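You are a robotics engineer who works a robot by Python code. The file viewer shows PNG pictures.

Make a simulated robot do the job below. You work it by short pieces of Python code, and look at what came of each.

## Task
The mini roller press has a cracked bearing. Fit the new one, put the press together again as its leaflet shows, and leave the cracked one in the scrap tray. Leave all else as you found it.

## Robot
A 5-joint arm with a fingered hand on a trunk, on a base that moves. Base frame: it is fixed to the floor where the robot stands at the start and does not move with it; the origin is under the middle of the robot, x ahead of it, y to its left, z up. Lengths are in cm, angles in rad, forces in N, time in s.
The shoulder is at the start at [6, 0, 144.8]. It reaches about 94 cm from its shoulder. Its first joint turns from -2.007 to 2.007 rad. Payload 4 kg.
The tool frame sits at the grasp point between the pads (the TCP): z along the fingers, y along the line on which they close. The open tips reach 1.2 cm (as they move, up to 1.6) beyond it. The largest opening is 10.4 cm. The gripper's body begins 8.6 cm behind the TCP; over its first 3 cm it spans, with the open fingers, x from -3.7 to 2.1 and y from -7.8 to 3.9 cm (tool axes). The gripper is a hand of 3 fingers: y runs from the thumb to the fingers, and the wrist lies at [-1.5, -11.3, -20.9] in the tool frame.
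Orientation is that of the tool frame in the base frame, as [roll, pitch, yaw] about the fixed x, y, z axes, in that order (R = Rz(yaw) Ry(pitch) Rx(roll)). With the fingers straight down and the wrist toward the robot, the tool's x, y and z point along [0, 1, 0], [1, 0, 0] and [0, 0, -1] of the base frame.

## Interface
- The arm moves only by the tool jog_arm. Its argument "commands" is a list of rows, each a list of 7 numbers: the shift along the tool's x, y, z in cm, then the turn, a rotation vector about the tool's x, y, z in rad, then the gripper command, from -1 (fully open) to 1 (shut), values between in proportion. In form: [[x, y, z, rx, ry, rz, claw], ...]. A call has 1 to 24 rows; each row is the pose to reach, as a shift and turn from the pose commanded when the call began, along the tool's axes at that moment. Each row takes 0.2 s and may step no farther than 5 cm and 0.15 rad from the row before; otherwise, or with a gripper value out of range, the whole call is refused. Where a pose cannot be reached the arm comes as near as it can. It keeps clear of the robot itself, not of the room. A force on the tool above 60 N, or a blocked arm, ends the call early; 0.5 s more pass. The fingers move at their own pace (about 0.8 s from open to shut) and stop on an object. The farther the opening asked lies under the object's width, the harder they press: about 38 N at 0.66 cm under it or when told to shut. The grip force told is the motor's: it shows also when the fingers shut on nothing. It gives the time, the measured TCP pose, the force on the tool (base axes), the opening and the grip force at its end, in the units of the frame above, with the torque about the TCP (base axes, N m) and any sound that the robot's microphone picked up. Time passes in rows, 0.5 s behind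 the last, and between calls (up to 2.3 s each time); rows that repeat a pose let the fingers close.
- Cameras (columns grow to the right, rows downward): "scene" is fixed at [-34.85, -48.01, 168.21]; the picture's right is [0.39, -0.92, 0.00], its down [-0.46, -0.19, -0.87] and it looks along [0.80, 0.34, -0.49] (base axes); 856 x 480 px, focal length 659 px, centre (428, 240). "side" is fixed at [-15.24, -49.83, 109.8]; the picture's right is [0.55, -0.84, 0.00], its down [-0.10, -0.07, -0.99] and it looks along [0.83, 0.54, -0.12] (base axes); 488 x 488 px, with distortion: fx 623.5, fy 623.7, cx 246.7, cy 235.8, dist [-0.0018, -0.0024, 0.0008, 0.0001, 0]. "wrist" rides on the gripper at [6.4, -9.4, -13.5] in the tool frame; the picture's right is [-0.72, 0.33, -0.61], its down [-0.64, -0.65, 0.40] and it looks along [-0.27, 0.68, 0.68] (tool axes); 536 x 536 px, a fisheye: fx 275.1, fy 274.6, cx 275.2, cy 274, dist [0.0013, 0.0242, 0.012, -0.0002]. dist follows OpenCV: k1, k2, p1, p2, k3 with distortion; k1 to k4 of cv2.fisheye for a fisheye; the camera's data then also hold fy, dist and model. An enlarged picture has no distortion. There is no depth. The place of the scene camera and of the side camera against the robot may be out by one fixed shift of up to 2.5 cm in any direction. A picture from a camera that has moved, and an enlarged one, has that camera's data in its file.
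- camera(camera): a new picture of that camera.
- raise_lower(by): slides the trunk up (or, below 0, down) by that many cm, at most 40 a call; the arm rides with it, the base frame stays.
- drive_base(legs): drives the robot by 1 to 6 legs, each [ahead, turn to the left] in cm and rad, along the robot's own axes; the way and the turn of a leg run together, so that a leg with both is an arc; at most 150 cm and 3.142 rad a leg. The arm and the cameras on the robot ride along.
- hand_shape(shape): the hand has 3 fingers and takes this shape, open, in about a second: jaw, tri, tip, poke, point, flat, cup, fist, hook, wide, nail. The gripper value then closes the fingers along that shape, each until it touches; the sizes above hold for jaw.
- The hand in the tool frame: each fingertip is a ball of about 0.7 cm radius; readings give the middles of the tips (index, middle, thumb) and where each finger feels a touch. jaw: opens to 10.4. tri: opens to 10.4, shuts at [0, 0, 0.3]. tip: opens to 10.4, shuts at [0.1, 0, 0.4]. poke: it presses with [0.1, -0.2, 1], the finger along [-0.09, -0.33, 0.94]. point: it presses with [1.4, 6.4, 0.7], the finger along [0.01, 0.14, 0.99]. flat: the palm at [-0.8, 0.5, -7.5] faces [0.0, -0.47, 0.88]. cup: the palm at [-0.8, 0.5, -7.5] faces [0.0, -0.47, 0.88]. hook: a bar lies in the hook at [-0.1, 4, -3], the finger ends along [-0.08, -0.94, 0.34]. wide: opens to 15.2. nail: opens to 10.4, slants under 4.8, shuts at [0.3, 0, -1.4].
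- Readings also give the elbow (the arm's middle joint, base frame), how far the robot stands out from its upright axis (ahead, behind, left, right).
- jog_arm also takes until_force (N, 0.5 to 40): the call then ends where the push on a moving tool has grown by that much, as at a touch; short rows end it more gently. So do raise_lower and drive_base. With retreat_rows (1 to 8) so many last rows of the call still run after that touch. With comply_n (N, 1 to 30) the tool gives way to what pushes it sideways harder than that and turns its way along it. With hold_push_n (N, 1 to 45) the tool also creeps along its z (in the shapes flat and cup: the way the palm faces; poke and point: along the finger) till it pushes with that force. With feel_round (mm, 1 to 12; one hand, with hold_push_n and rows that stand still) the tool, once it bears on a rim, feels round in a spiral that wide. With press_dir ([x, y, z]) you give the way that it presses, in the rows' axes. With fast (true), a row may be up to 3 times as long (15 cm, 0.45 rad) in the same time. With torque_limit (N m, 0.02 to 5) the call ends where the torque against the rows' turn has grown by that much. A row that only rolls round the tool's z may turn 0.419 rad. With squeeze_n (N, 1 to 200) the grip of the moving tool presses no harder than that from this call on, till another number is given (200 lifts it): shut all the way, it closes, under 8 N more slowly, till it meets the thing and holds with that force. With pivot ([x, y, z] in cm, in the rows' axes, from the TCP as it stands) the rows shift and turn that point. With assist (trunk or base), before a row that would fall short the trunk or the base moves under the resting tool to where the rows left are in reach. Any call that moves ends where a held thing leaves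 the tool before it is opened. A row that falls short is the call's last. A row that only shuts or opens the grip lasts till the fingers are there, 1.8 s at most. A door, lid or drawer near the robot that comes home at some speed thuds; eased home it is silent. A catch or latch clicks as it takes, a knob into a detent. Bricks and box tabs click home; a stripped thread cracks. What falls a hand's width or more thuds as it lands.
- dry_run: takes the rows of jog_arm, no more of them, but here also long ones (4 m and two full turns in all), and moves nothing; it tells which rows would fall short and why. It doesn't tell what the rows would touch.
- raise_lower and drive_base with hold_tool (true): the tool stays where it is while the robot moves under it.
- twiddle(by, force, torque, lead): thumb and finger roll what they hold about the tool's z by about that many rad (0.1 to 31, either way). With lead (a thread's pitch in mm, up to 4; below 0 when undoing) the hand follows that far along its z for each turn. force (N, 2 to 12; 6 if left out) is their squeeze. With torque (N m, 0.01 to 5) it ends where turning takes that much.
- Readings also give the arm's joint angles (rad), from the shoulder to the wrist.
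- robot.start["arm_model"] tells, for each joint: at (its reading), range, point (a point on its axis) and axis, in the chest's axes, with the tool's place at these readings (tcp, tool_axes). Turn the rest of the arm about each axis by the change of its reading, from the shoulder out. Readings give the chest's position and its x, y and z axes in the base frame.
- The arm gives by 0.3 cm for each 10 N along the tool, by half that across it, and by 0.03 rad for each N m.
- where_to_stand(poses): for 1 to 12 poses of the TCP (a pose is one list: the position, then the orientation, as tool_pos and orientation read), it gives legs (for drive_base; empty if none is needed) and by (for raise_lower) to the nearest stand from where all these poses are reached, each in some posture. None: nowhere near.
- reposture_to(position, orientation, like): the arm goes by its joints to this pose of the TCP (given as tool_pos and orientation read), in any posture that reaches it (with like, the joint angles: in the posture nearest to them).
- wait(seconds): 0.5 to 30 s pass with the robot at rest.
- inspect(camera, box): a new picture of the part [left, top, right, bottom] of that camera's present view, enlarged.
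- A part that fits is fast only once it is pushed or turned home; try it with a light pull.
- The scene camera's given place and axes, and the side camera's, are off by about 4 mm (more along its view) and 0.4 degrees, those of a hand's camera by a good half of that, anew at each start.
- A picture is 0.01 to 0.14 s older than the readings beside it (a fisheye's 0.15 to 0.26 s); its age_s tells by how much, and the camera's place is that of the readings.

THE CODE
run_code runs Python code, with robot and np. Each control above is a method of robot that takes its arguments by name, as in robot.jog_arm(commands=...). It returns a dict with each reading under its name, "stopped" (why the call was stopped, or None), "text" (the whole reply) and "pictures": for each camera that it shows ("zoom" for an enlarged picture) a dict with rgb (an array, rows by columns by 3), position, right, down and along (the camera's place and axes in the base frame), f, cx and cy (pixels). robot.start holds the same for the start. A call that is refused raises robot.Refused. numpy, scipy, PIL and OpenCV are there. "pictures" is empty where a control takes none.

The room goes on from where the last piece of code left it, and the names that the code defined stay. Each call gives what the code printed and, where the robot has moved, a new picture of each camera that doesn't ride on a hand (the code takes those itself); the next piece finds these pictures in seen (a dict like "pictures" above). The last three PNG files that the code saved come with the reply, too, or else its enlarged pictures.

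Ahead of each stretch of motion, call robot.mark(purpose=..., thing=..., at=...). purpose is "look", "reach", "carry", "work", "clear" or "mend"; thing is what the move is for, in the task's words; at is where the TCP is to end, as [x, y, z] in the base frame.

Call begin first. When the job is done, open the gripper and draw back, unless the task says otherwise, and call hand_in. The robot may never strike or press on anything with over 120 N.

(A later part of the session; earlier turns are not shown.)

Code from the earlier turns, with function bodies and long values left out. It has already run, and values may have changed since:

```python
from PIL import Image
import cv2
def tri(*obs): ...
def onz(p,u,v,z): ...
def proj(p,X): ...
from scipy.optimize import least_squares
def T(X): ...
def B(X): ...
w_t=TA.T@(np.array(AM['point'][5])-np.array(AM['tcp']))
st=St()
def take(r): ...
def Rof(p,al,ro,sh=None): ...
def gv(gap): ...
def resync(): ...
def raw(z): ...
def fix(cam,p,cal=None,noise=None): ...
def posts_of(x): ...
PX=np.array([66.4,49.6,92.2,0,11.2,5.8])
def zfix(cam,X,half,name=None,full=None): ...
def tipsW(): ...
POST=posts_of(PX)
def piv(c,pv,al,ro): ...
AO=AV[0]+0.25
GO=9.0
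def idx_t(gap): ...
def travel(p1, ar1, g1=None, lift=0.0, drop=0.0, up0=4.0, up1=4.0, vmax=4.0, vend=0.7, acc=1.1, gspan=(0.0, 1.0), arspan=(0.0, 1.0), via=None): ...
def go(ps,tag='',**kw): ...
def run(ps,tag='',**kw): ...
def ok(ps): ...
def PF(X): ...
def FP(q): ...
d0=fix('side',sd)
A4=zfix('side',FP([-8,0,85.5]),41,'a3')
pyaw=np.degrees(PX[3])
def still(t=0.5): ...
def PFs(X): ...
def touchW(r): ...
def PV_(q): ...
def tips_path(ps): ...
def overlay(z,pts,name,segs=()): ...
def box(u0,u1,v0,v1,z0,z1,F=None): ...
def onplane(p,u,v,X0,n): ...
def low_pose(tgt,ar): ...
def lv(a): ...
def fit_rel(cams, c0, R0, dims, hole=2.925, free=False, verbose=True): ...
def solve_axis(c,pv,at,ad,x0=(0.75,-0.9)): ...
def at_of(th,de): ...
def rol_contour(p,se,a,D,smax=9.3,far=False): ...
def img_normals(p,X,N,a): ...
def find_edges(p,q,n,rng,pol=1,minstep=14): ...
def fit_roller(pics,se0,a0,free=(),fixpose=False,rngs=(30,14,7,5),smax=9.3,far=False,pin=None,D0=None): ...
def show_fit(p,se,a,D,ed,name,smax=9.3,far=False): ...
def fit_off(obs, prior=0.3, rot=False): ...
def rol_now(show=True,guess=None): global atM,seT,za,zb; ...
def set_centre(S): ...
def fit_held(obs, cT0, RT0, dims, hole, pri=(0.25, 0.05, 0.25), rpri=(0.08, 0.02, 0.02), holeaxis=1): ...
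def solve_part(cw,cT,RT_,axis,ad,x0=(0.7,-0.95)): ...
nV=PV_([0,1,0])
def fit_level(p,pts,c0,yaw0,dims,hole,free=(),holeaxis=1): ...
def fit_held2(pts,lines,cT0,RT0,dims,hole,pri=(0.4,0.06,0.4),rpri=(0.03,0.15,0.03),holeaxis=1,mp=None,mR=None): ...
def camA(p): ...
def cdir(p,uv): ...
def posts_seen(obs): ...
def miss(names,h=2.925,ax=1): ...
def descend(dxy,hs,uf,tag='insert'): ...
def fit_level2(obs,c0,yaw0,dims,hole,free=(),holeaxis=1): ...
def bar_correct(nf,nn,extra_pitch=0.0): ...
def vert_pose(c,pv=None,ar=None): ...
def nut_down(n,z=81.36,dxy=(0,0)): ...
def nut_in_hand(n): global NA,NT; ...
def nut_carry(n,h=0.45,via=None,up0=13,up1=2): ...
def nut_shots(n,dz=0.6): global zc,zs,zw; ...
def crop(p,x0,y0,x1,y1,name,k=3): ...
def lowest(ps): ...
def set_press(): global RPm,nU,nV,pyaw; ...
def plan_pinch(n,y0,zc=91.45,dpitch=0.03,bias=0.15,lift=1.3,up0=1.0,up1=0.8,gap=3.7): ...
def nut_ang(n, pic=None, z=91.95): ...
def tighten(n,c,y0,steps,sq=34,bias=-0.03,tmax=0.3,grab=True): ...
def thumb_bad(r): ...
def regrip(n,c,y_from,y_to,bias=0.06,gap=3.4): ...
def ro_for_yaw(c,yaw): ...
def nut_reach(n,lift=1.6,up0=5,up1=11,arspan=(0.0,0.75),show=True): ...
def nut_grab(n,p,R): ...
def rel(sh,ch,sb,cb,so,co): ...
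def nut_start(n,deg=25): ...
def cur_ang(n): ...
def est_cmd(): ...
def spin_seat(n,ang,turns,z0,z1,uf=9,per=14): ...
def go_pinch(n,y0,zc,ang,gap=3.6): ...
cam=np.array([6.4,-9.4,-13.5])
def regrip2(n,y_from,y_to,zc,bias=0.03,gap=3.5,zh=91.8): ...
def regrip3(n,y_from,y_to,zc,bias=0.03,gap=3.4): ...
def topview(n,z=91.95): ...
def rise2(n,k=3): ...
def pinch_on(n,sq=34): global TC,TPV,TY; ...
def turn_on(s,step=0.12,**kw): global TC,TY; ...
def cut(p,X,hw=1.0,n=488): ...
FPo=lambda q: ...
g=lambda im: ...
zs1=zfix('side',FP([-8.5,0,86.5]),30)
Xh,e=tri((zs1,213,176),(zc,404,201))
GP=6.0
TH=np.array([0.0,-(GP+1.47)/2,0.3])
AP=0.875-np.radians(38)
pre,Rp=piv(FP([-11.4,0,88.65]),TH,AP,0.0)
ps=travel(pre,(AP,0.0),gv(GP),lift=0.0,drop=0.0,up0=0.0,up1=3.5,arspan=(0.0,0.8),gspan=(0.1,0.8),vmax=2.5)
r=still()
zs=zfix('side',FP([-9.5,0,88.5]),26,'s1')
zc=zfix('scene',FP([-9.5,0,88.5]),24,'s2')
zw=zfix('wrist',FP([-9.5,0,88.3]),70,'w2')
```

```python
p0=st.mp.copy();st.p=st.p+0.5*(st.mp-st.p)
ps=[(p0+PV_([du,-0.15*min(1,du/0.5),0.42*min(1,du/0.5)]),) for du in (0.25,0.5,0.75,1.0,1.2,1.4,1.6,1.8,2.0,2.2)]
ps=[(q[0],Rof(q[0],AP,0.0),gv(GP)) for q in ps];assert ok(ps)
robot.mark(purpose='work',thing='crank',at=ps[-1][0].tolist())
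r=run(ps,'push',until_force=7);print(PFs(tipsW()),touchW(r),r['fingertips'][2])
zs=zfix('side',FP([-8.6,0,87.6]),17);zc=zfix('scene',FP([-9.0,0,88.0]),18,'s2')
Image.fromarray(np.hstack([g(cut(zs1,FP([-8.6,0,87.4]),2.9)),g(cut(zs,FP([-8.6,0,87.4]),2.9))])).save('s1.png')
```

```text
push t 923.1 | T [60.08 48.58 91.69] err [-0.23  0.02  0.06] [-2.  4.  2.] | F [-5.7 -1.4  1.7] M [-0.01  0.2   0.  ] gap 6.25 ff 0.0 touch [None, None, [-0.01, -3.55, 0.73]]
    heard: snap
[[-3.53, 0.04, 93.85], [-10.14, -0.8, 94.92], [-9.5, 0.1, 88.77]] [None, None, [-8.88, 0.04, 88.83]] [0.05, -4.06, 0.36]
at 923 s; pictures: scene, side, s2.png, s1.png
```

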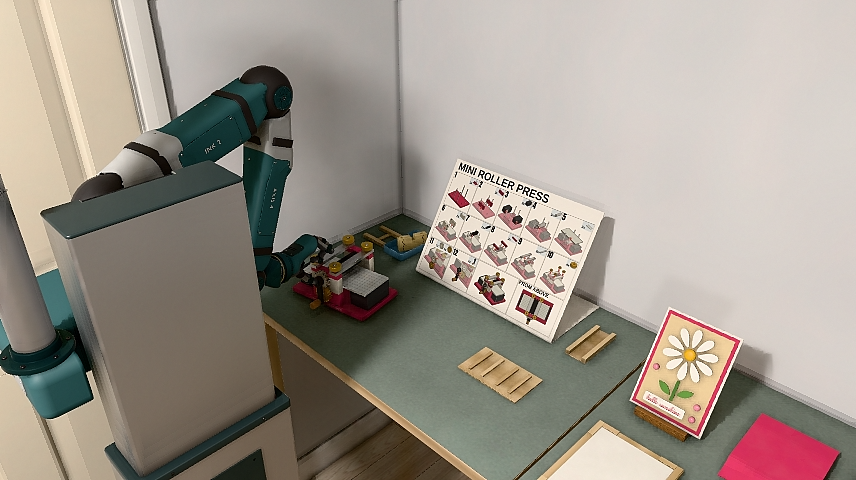

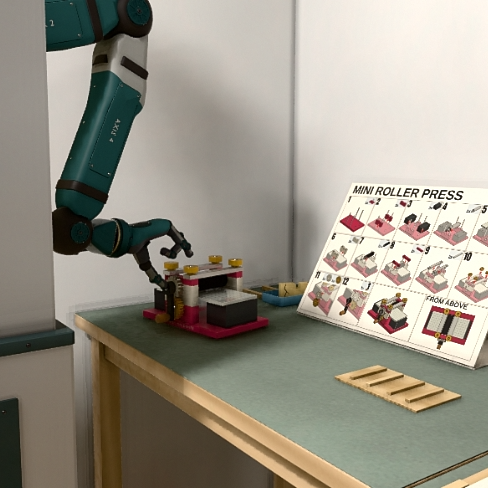

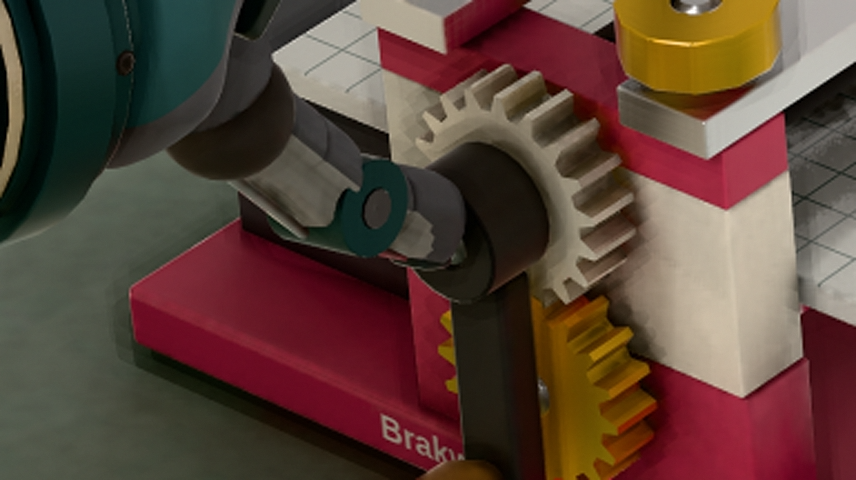

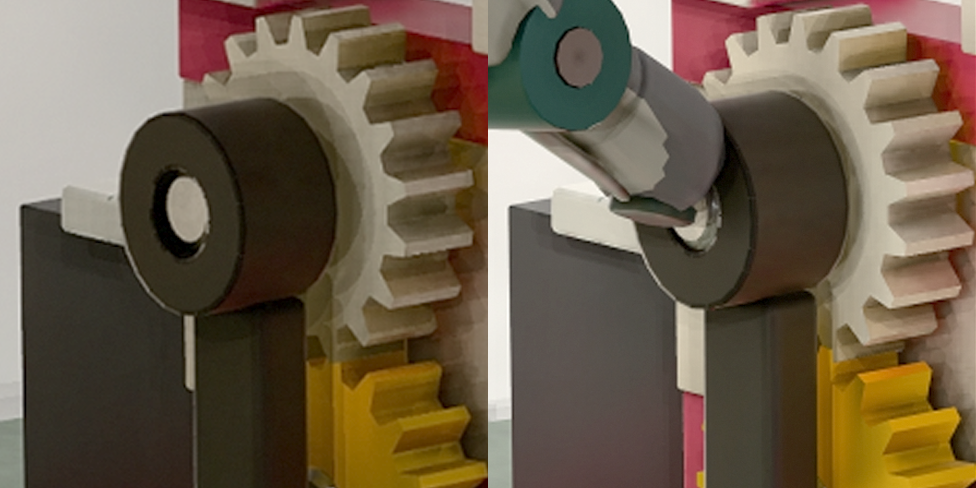

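```python
p0=st.p.copy()
ps=[(p0+PV_([du,0,dz]),) for du,dz in ((-0.6,0),(-1.4,0.3),(-2.0,1.3),(-2.3,2.8),(-2.4,4.0))]
ps=[(q[0],Rof(q[0],AP+0.03*i,0.0),gv(GP)) for i,q in enumerate(ps)];assert ok(ps)
robot.mark(purpose='clear',thing='crank',at=ps[-1][0].tolist())
r=run(ps,'back');r=still()
zs=zfix('side',FP([-8.6,0,87.6]),17);zc=zfix('scene',FP([-8.5,0,86.3]),26,'s2');zw=zfix('wrist',FP([-8.5,0,87.3]),70,'w2')
Image.fromarray(np.hstack([g(cut(A4,FPo([-8.6,0,87.4]),2.9)),g(cut(zs,FP([-8.6,0,87.4]),2.9))])).save('s1.png')
```

```text
back t 924.8 | T [58.06 48.24 95.63] err [0.13 0.07 0.  ] [-2. -2. -0.] | F [ 0.5 -0.1  0.8] M [-0.04 -0.01 -0.02] gap 5.94 ff 0.0 touch None
at 925 s; pictures: scene, side, s2.png, w2.png, s1.png
```

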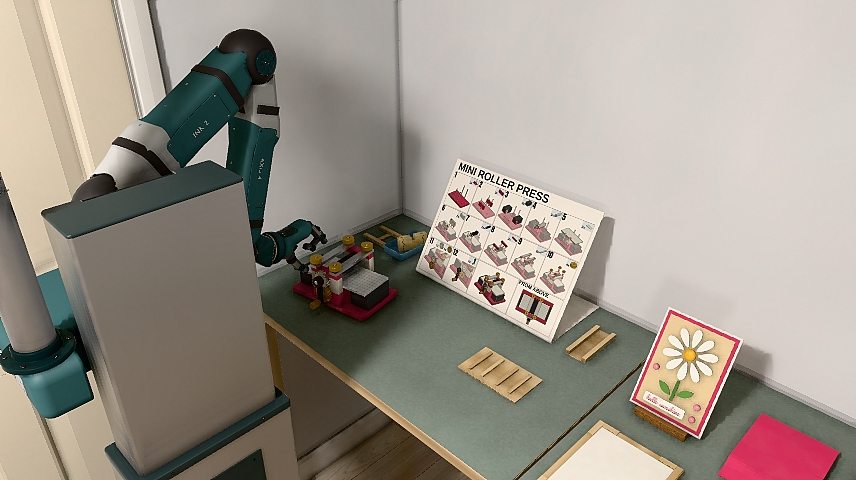

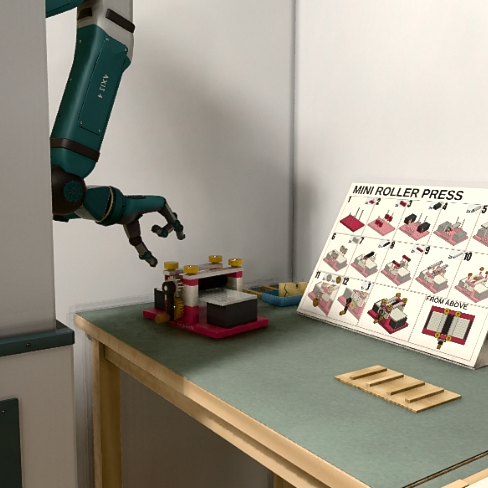

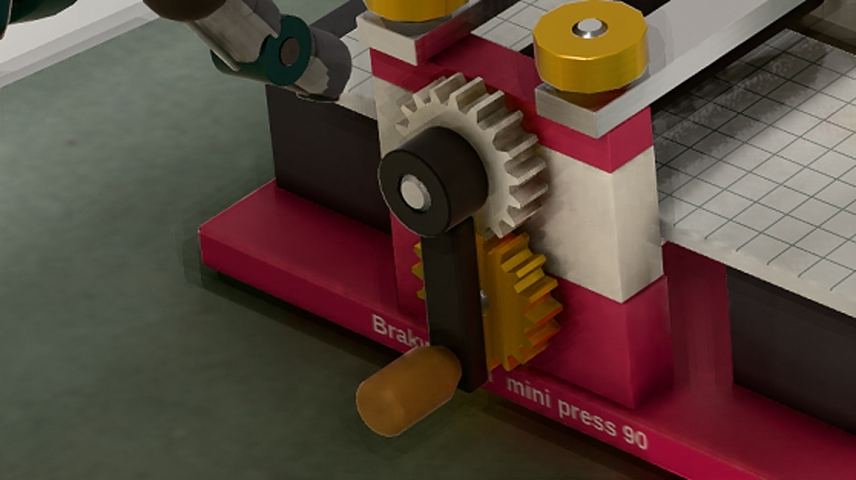

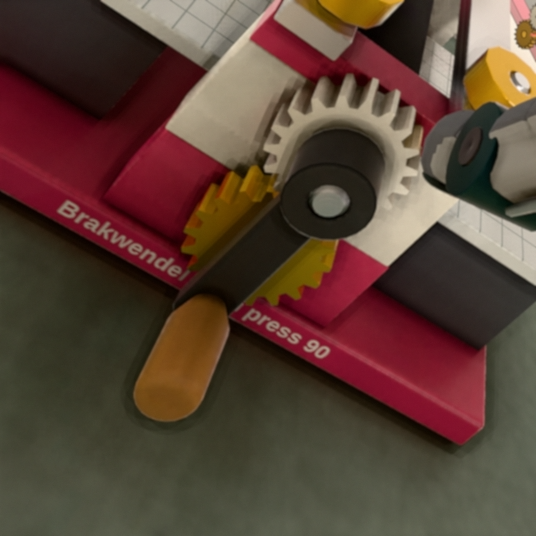

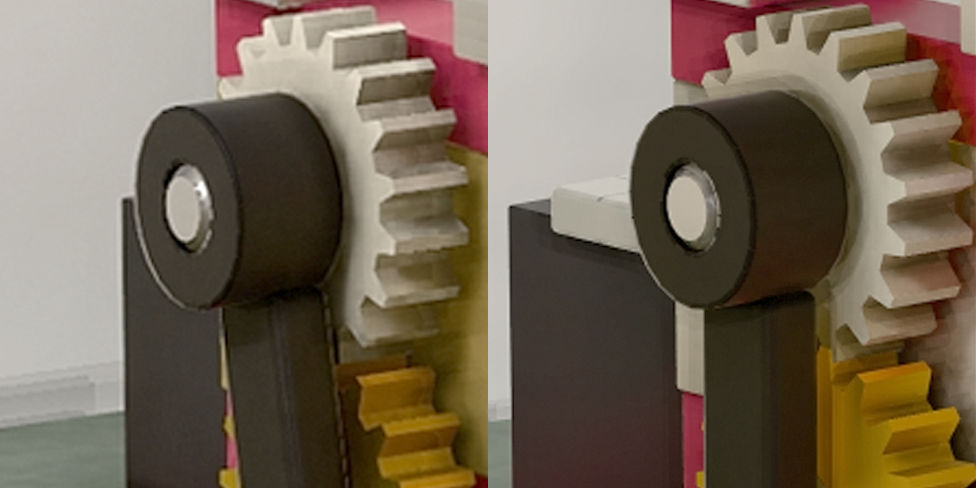

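```python
zs=zfix('side',FP([0,-7,85.5]),42,'s1');zc=zfix('scene',FP([0,-1,86]),48,'s2')
bx=box(-4.5,4.5,-9.5,9.5,85.7,86.13)
overlay(zs,[],'s1',bx);overlay(zc,[],'s2',bx)
FPs=None
Image.fromarray(g(d0['rgb'])).save('w2.png')
```

```text
at 925 s; pictures: s1.png, s2.png, w2.png
```

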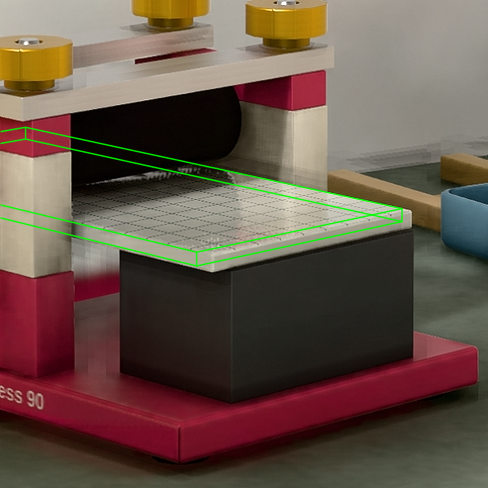

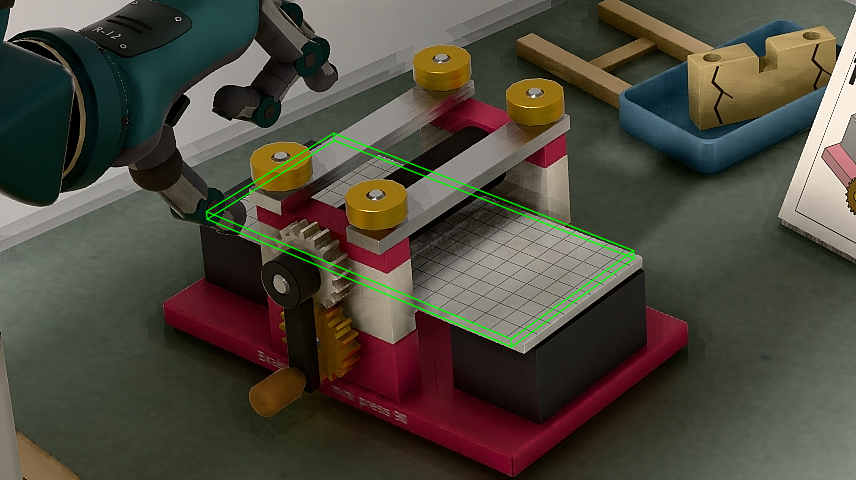

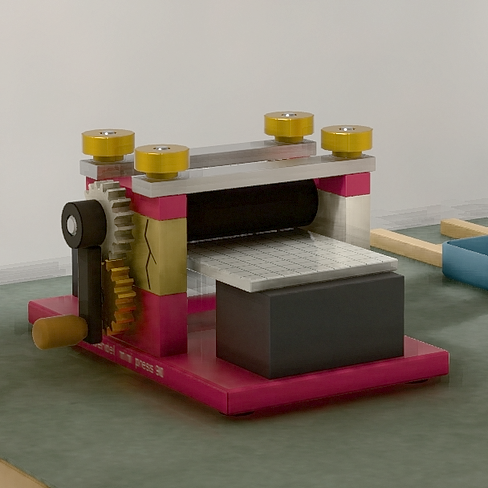

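```python
e1=onz(zs,213,252,86.13);e2=onz(zs,411,211,86.13);e3=onz(zc,523,346,86.13);e4=onz(zc,641,256,86.13);print([PF(x).round(2).tolist() for x in(e1,e2,e3,e4)])
s1_=tri((zs,232,271),(zc,537,347));print('support corner',PF(s1_[0]).round(2),s1_[1])
pb,Rb=piv(FP([0,-11.7,86.55]),idx_t(GO),AO,0.0)
ps=travel(pb,(AO,0.0),gv(GO),lift=0.0,drop=1.5,up0=1.5,up1=7,arspan=(0.0,0.85),gspan=(0.1,0.8),vmax=3.0);print(len(ps),ok(ps))
for (p_,R_,g_),t in zip(ps,tips_path(ps)): print(t,[PF(p_+R_@np.array(q)).round(1).tolist() for q in([-1.5,0.7,-3],cam)])
```

```text
[[-4.16, -9.89, 86.13], [4.4, -10.02, 86.13], [-4.65, -10.34, 86.13], [4.31, -10.12, 86.13]]
support corner [ -3.74 -10.34  85.55] [0.034, 0.034]
would fall short: row 1 (row 1: joint 3 at its end (1 is at the shoulder); short by 0.9 cm and 0.017 rad; another posture of the arm reaches the last pose; with assist the robot looks for a place from which the rows are in reach)
fingertips at the last pose, as now bent (base frame): [[76.4, 10.6, 86.9], [73.6, 11.0, 92.9], [69.9, 13.7, 88.9]]
11 False
[[-5.1, -1.0, 98.0], [-11.4, -0.8, 93.9]] [[-9.5, -2.3, 99.1], [-23.4, 6.0, 102.5]]
[[-4.2, -2.9, 97.7], [-11.0, -2.4, 94.3]] [[-8.6, -4.1, 99.3], [-21.7, 4.7, 104.1]]
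[[-3.3, -4.5, 97.2], [-10.9, -3.7, 94.5]] [[-7.7, -5.5, 99.2], [-19.9, 3.7, 105.7]]
[[-2.5, -5.8, 96.4], [-10.9, -4.8, 94.6]] [[-6.9, -6.8, 98.9], [-17.9, 2.6, 107.1]]
[[-1.8, -7.2, 95.5], [-10.8, -5.8, 94.7]] [[-6.1, -8.0, 98.5], [-15.7, 1.5, 108.1]]
[[-1.1, -8.5, 94.3], [-10.7, -6.8, 94.7]] [[-5.4, -9.2, 97.8], [-13.4, 0.2, 108.7]]
[[-0.5, -9.9, 92.6], [-10.4, -7.9, 94.4]] [[-4.5, -10.6, 96.6], [-10.9, -1.2, 108.7]]
[[-0.1, -11.4, 90.0], [-9.9, -9.1, 92.6]] [[-3.9, -12.1, 94.4], [-9.1, -2.7, 107.0]]
[[0.0, -11.7, 88.2], [-9.8, -9.4, 90.7]] [[-3.8, -12.4, 92.5], [-8.9, -3.0, 105.2]]
[[0.0, -11.7, 87.2], [-9.8, -9.4, 89.8]] [[-3.8, -12.4, 91.6], [-8.9, -3.0, 104.3]]
[[0.0, -11.7, 86.6], [-9.8, -9.4, 89.2]] [[-3.8, -12.4, 90.9], [-8.9, -3.0, 103.6]]
at 925 s; pictures: scene, side
```

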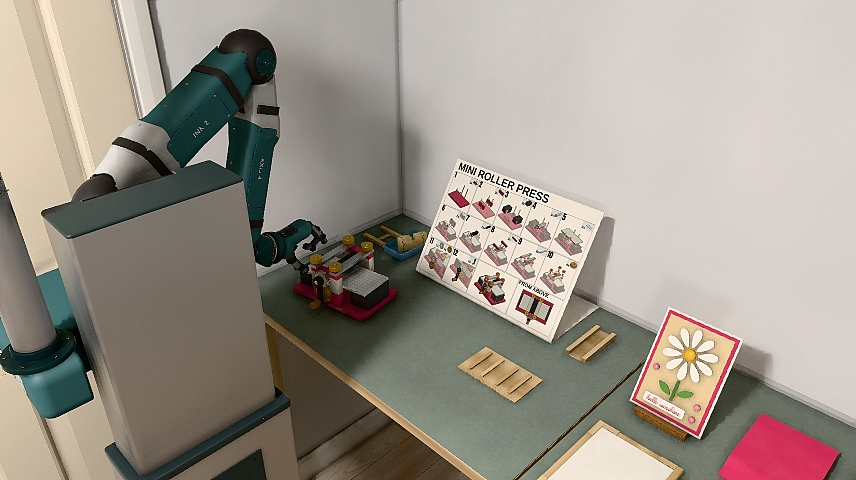

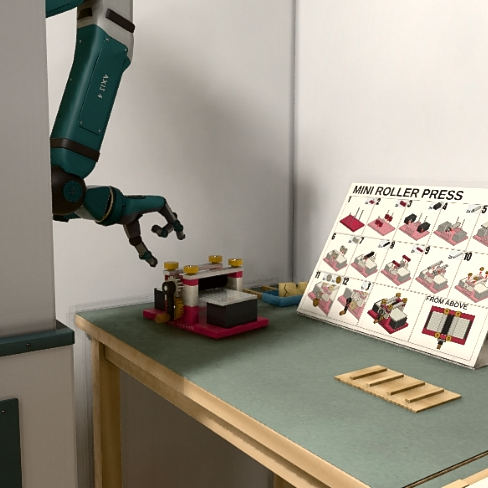

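```python
pb,Rb=piv(FP([0,-11.5,86.55]),idx_t(GO),AO,0.0)
ps=travel(pb,(AO,0.0),gv(GO),lift=0.0,drop=1.5,up0=0.0,up1=7,arspan=(0.05,0.85),gspan=(0.1,0.8),vmax=3.0,via=[st.p+PV_([5,-3,1.5])]);print(len(ps),ok(ps))
for (p_,R_,g_),t in zip(ps,tips_path(ps)): print(t,[PF(p_+R_@np.array(q)).round(1).tolist() for q in([-1.5,0.7,-3],)])
```

```text
11 True
[[-4.5, -0.9, 97.7], [-10.7, -0.7, 93.5]] [[-9.0, -2.2, 98.8]]
[[-3.0, -2.7, 97.7], [-9.8, -2.2, 94.0]] [[-7.5, -3.9, 99.1]]
[[-1.9, -4.2, 97.3], [-9.5, -3.5, 94.3]] [[-6.4, -5.3, 99.2]]
[[-1.1, -5.6, 96.6], [-9.5, -4.6, 94.6]] [[-5.6, -6.6, 99.1]]
[[-0.5, -7.0, 95.8], [-9.6, -5.6, 94.8]] [[-4.9, -7.8, 98.7]]
[[-0.1, -8.3, 94.6], [-9.7, -6.7, 94.9]] [[-4.4, -9.1, 98.1]]
[[0.1, -9.8, 92.9], [-9.8, -7.8, 94.6]] [[-3.9, -10.5, 96.9]]
[[0.1, -11.2, 90.2], [-9.8, -8.9, 92.8]] [[-3.7, -11.9, 94.6]]
[[0.0, -11.5, 88.2], [-9.8, -9.2, 90.8]] [[-3.8, -12.2, 92.6]]
[[0.0, -11.5, 87.3], [-9.8, -9.2, 89.9]] [[-3.8, -12.2, 91.6]]
[[0.0, -11.5, 86.6], [-9.8, -9.2, 89.2]] [[-3.8, -12.2, 90.9]]
at 925 s; pictures: scene, side
```

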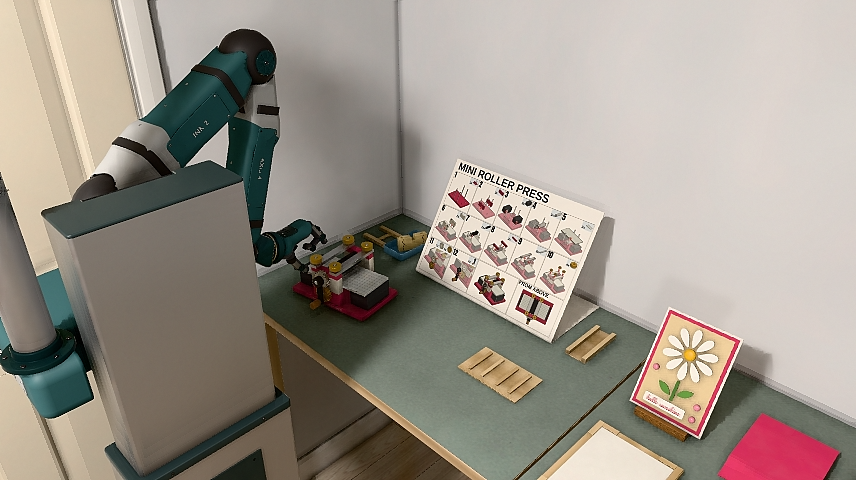

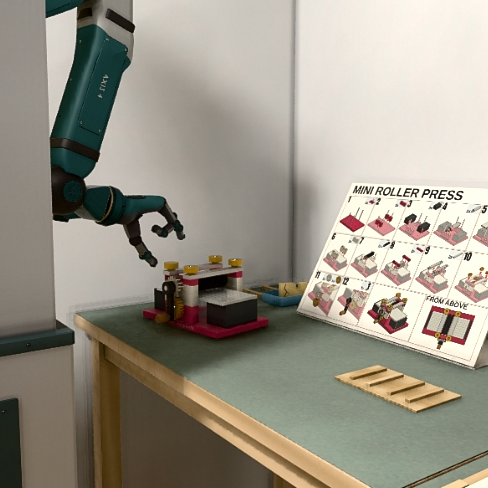

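```python
robot.mark(purpose='reach',thing='press bed',at=pb.tolist())
r=go(ps,'to bed');print(PFs(tipsW()))
zs=zfix('side',FP([0,-10.5,86.3]),26,'s1');zc=zfix('scene',FP([0,-10.5,86.3]),22,'s2')
for z_,nm in((zs,'s1'),(zc,'s2')): overlay(z_,[tipsW()[0],FP([0,-10.1,86.13])],nm)
```

```text
to bed t 927.8 | T [63.58 38.5  88.19] err [-0.06 -0.1  -0.01] [-3.  1.  5.] | F [-0.3  0.3 -0.4] M [ 0.02 -0.    0.  ] gap 9.07 ff 0.1 touch None
[[-0.04, -11.62, 86.54], [-4.45, -11.46, 92.89], [-9.97, -9.35, 89.14]]
at 928 s; pictures: scene, side, s1.png, s2.png
```

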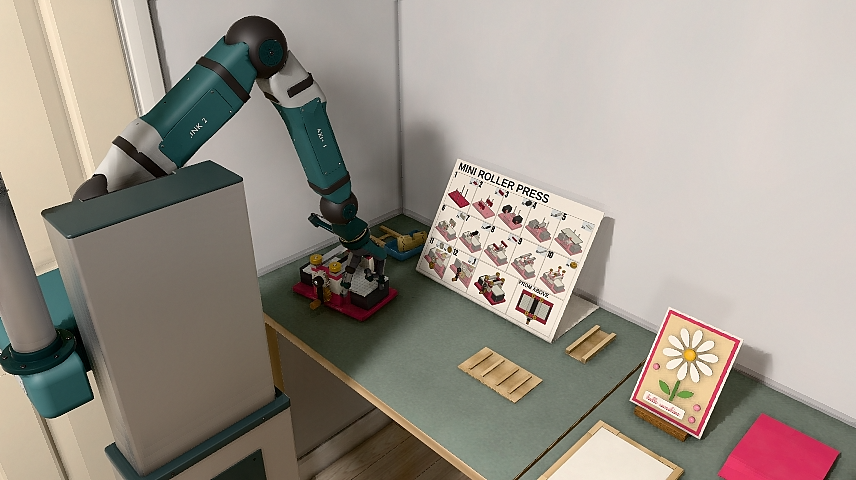

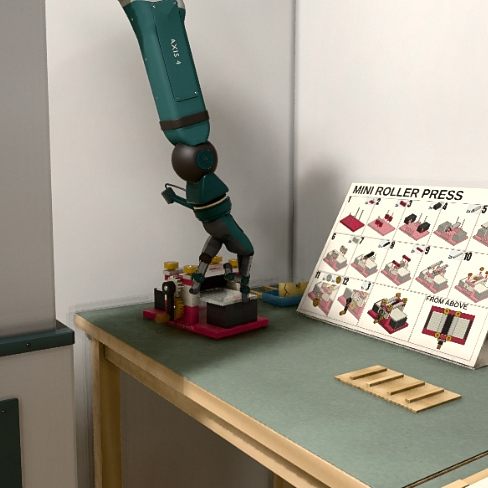

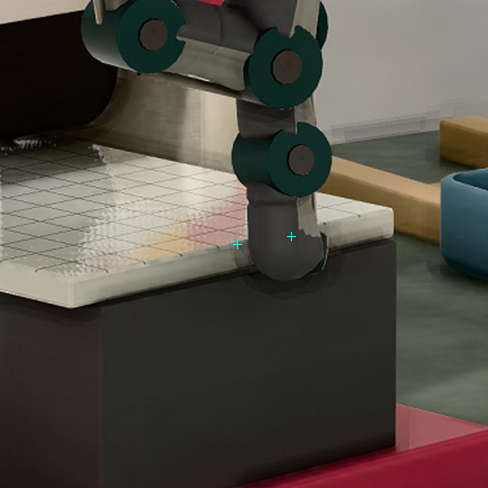

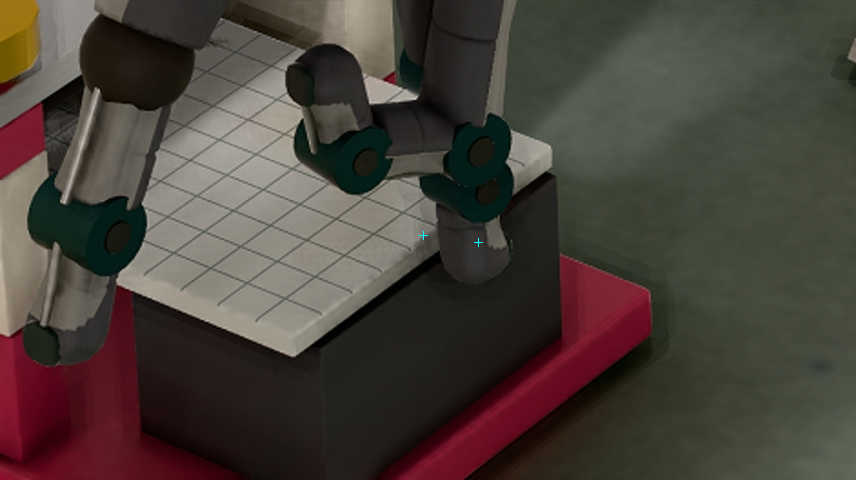

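```python
zsb,zcb=zs,zc
p0=st.mp.copy();st.p=st.p+0.5*(st.mp-st.p)
ps=[p0+PV_([0,dv,0.1]) for dv in (0.35,0.7,0.95,1.2,1.42)];ps=[(q,Rof(q,AO,0.0),gv(GO)) for q in ps]
robot.mark(purpose='work',thing='press bed',at=ps[-1][0].tolist())
r=run(ps,'nudge',until_force=4);print(PFs(tipsW()),touchW(r))
zs=zfix('side',FP([0,-10.5,86.3]),26,'s1');zc=zfix('scene',FP([0,-10.5,86.3]),22,'s2')
bx=box(-4.4,4.4,-9.5,9.5,85.52,86.13);overlay(zs,[],'s1',bx);overlay(zc,[],'s2',bx)
```

```text
nudge t 929.3 | T [63.34 39.89 88.27] err [-0.   -0.01 -0.02] [ 1.  2. -5.] | F [0.1 0.3 0.1] M [ 0.03  0.   -0.02] gap 9.01 ff 0.2 touch None
[[-0.02, -10.12, 86.62], [-4.44, -10.06, 92.97], [-10.0, -8.04, 89.23]] []
at 929 s; pictures: scene, side, s1.png, s2.png
```

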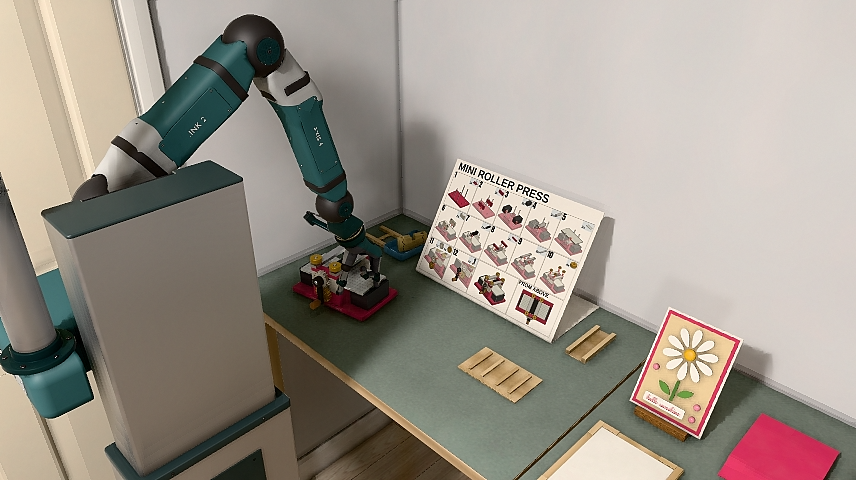

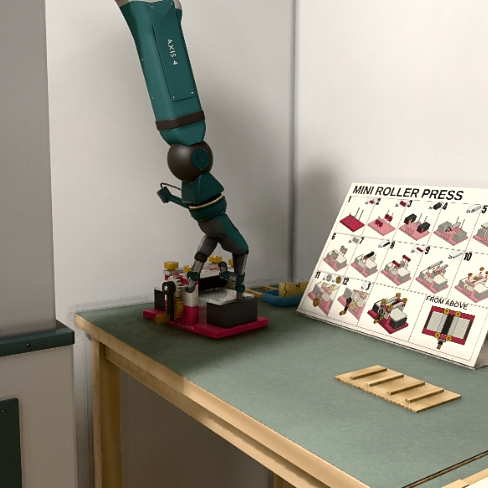

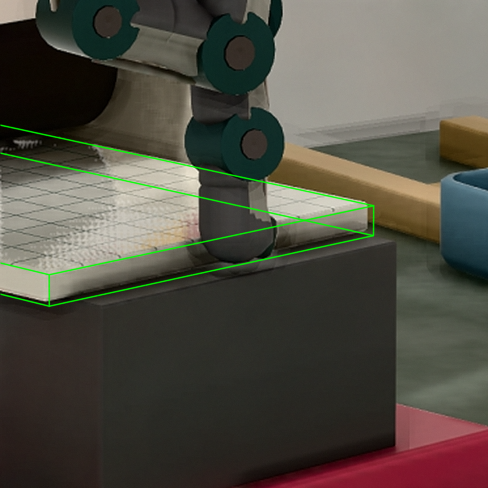

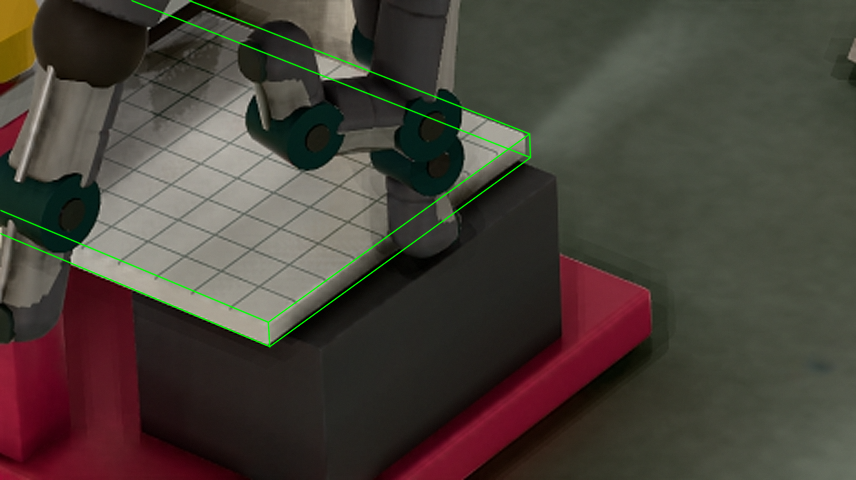

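```python
pe=B([60,33,102])
ps=[(st.p+PV_([0,-0.4,0.5]),Rof(st.p+PV_([0,-0.4,0.5]),AO,0.0),gv(GO))]
sp=st.p.copy();st.p=ps[0][0].copy();ps+=travel(pe,(0.95,0.0),-1.0,lift=1.0,drop=0.0,up0=5,up1=0,vmax=3.5,vend=1.0);st.p=sp;assert ok(ps)
robot.mark(purpose='clear',thing='press',at=pe.tolist())
r=go(ps,'away');r=still(1.0)
zs=zfix('side',FP([0,0,86]),72,'s1');zc=zfix('scene',FP([0,0,86]),52,'s2');zw=zfix('wrist',FP([0,0,87]),110,'w2')
```

```text
away t 931.3 | T [ 59.9   32.94 101.96] err [-0.1  -0.06 -0.04] [ 1. -1. -0.] | F [-0.1  0.2 -1.1] M [ 0.01 -0.02  0.02] gap 9.28 ff 0.0 touch None
at 933 s; pictures: scene, side, s1.png, s2.png, w2.png
```

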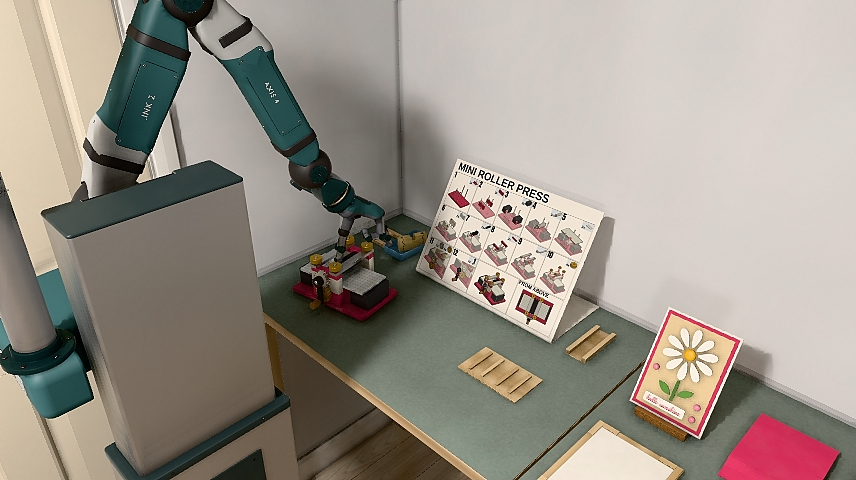

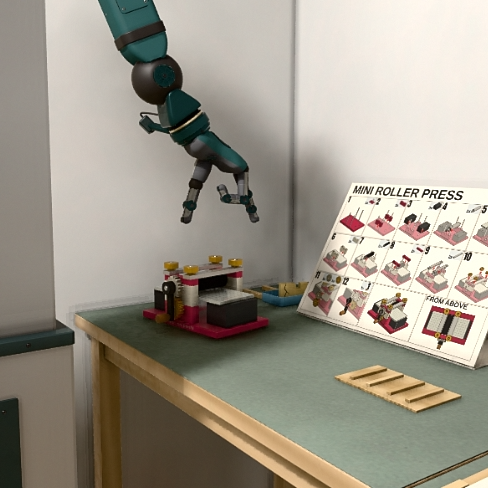

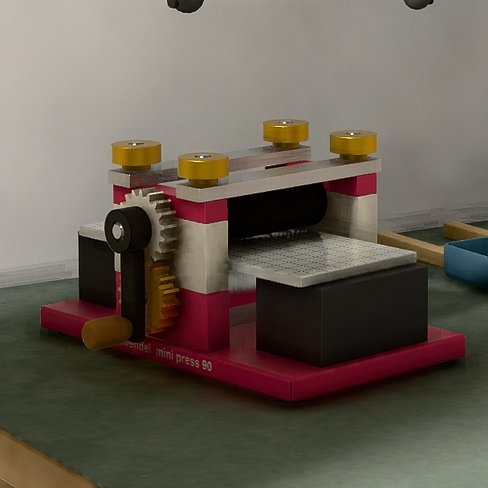

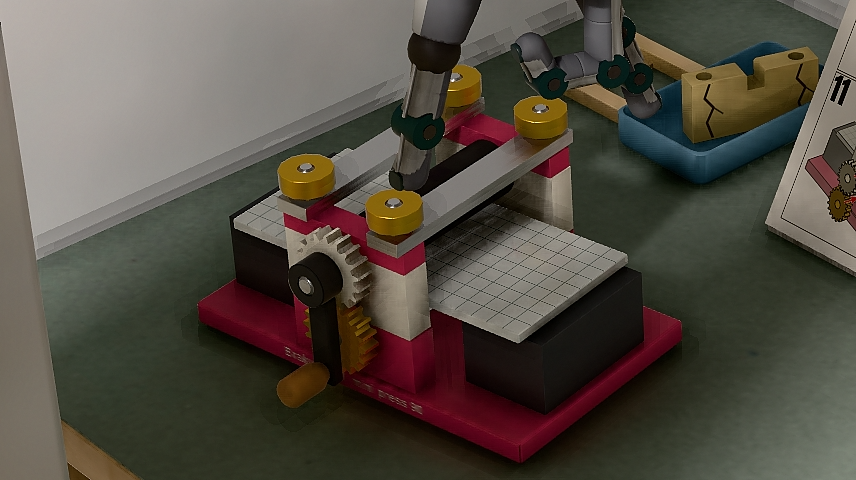

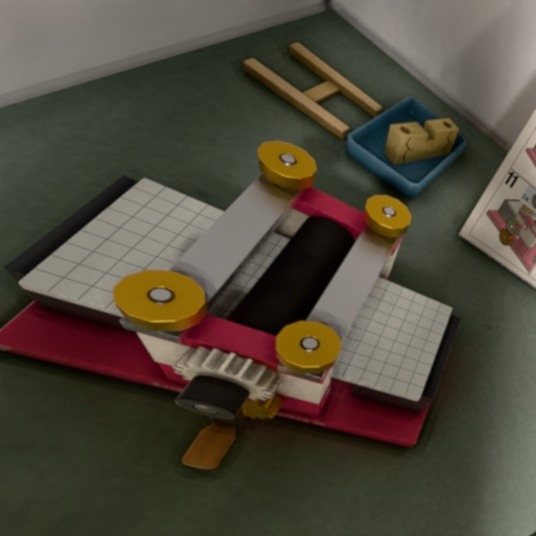

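```python
a0=robot.start['pictures']['scene']['rgb'];a1=robot.camera(camera='scene')['pictures']['scene']['rgb']
k=lambda im:cv2.resize(im[140:480,270:856],None,fx=1.7,fy=1.7,interpolation=cv2.INTER_CUBIC)
Image.fromarray(np.vstack([k(a0),k(a1)])).save('s1.png')
r1=robot.inspect(camera='side',box=[360,280,470,350])['pictures']['zoom']['rgb'];r2=zfix('side',FP([-7.3,0,85.8]),24)['rgb']
Image.fromarray(np.hstack([r1,g(r2)])).save('s2.png')
d_=fix('side',raw(dict(d0))) if False else d0
obs=[('NL',(108,132)),('NR',(162,148)),('FL',(289,114)),('FR',(347,128))]
o=least_squares(lambda x:np.concatenate([proj(d0,posts_of([x[0],x[1],PX[2],x[2],PX[4],PX[5]])[nm])[0]-uv for nm,uv in obs]),[65,49,0])
print('start pose',o.x[:2].round(1),np.degrees(o.x[2]).round(1),o.fun.round(1),'now',PX[:2].round(1),round(pyaw,1))
print({nm:rise2(nm).tolist() for nm in POST})
```

```text
start pose [66.4 49.4] -0.7 [ 0.2  0.1 -0.  -0.4 -0.1  0.3 -0.1  0.3] now [66.6 49.7] 9.7
{'NL': [0.039, 0.036], 'NR': [0.035, 0.032], 'FL': [0.029, 0.024], 'FR': [0.042, 0.037]}
at 938 s; pictures: s1.png, s2.png
```

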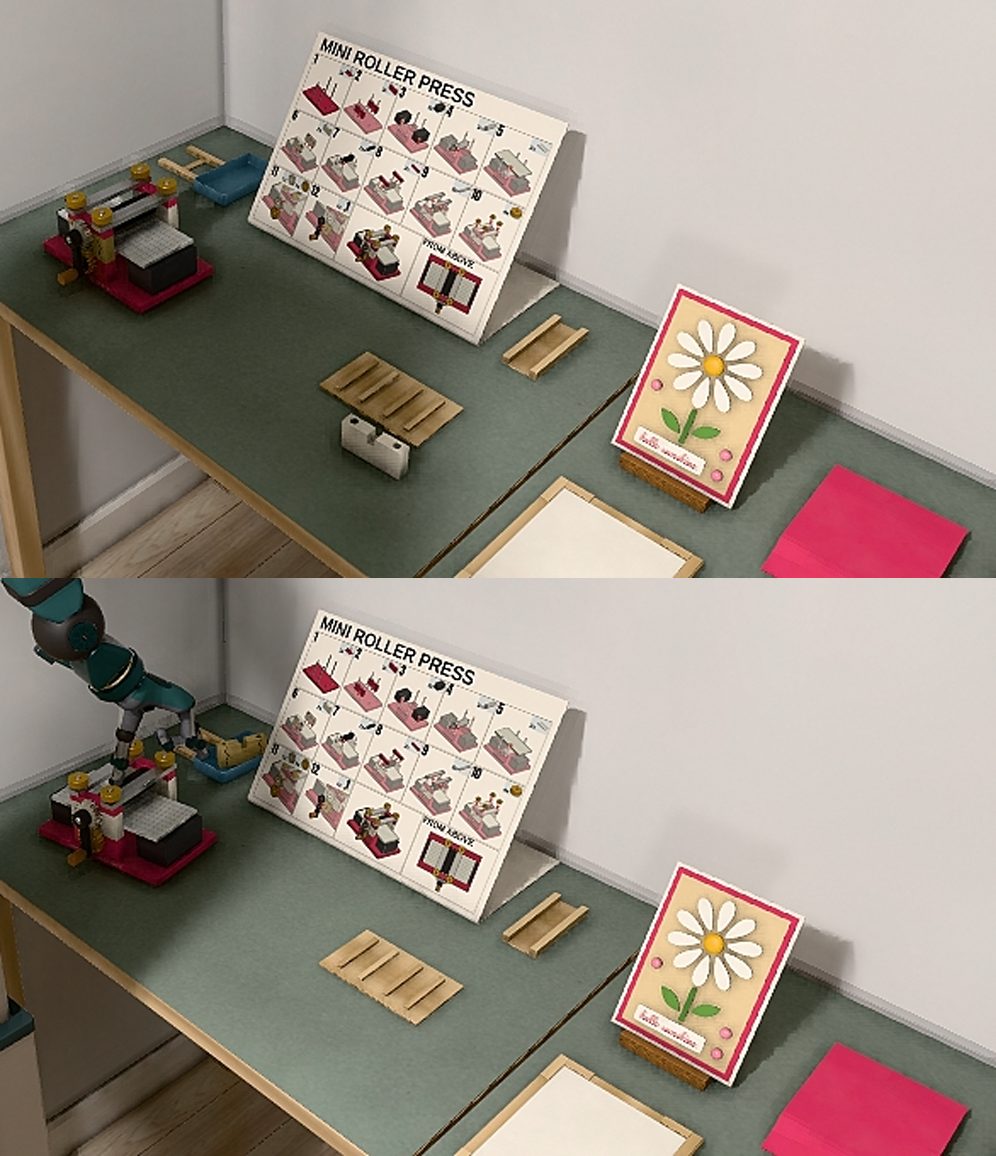

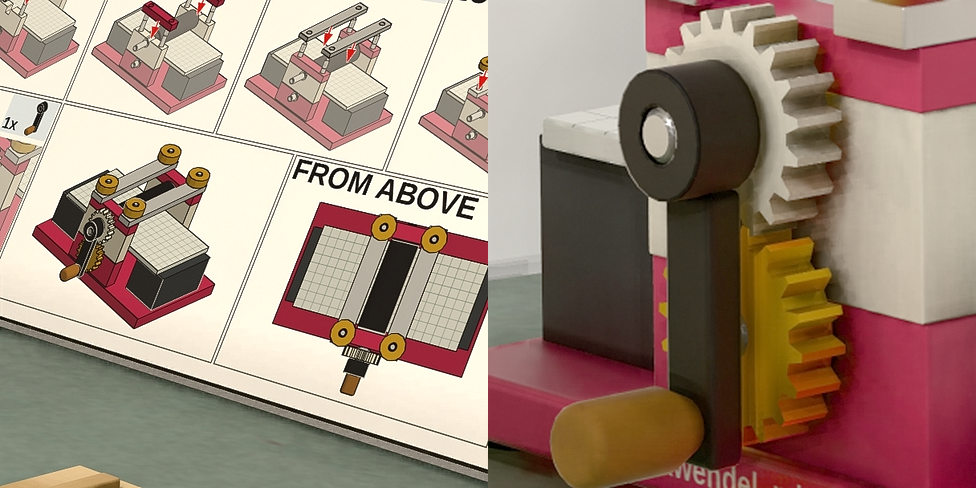

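Request:
hand_in()

```text
Handed in.
```

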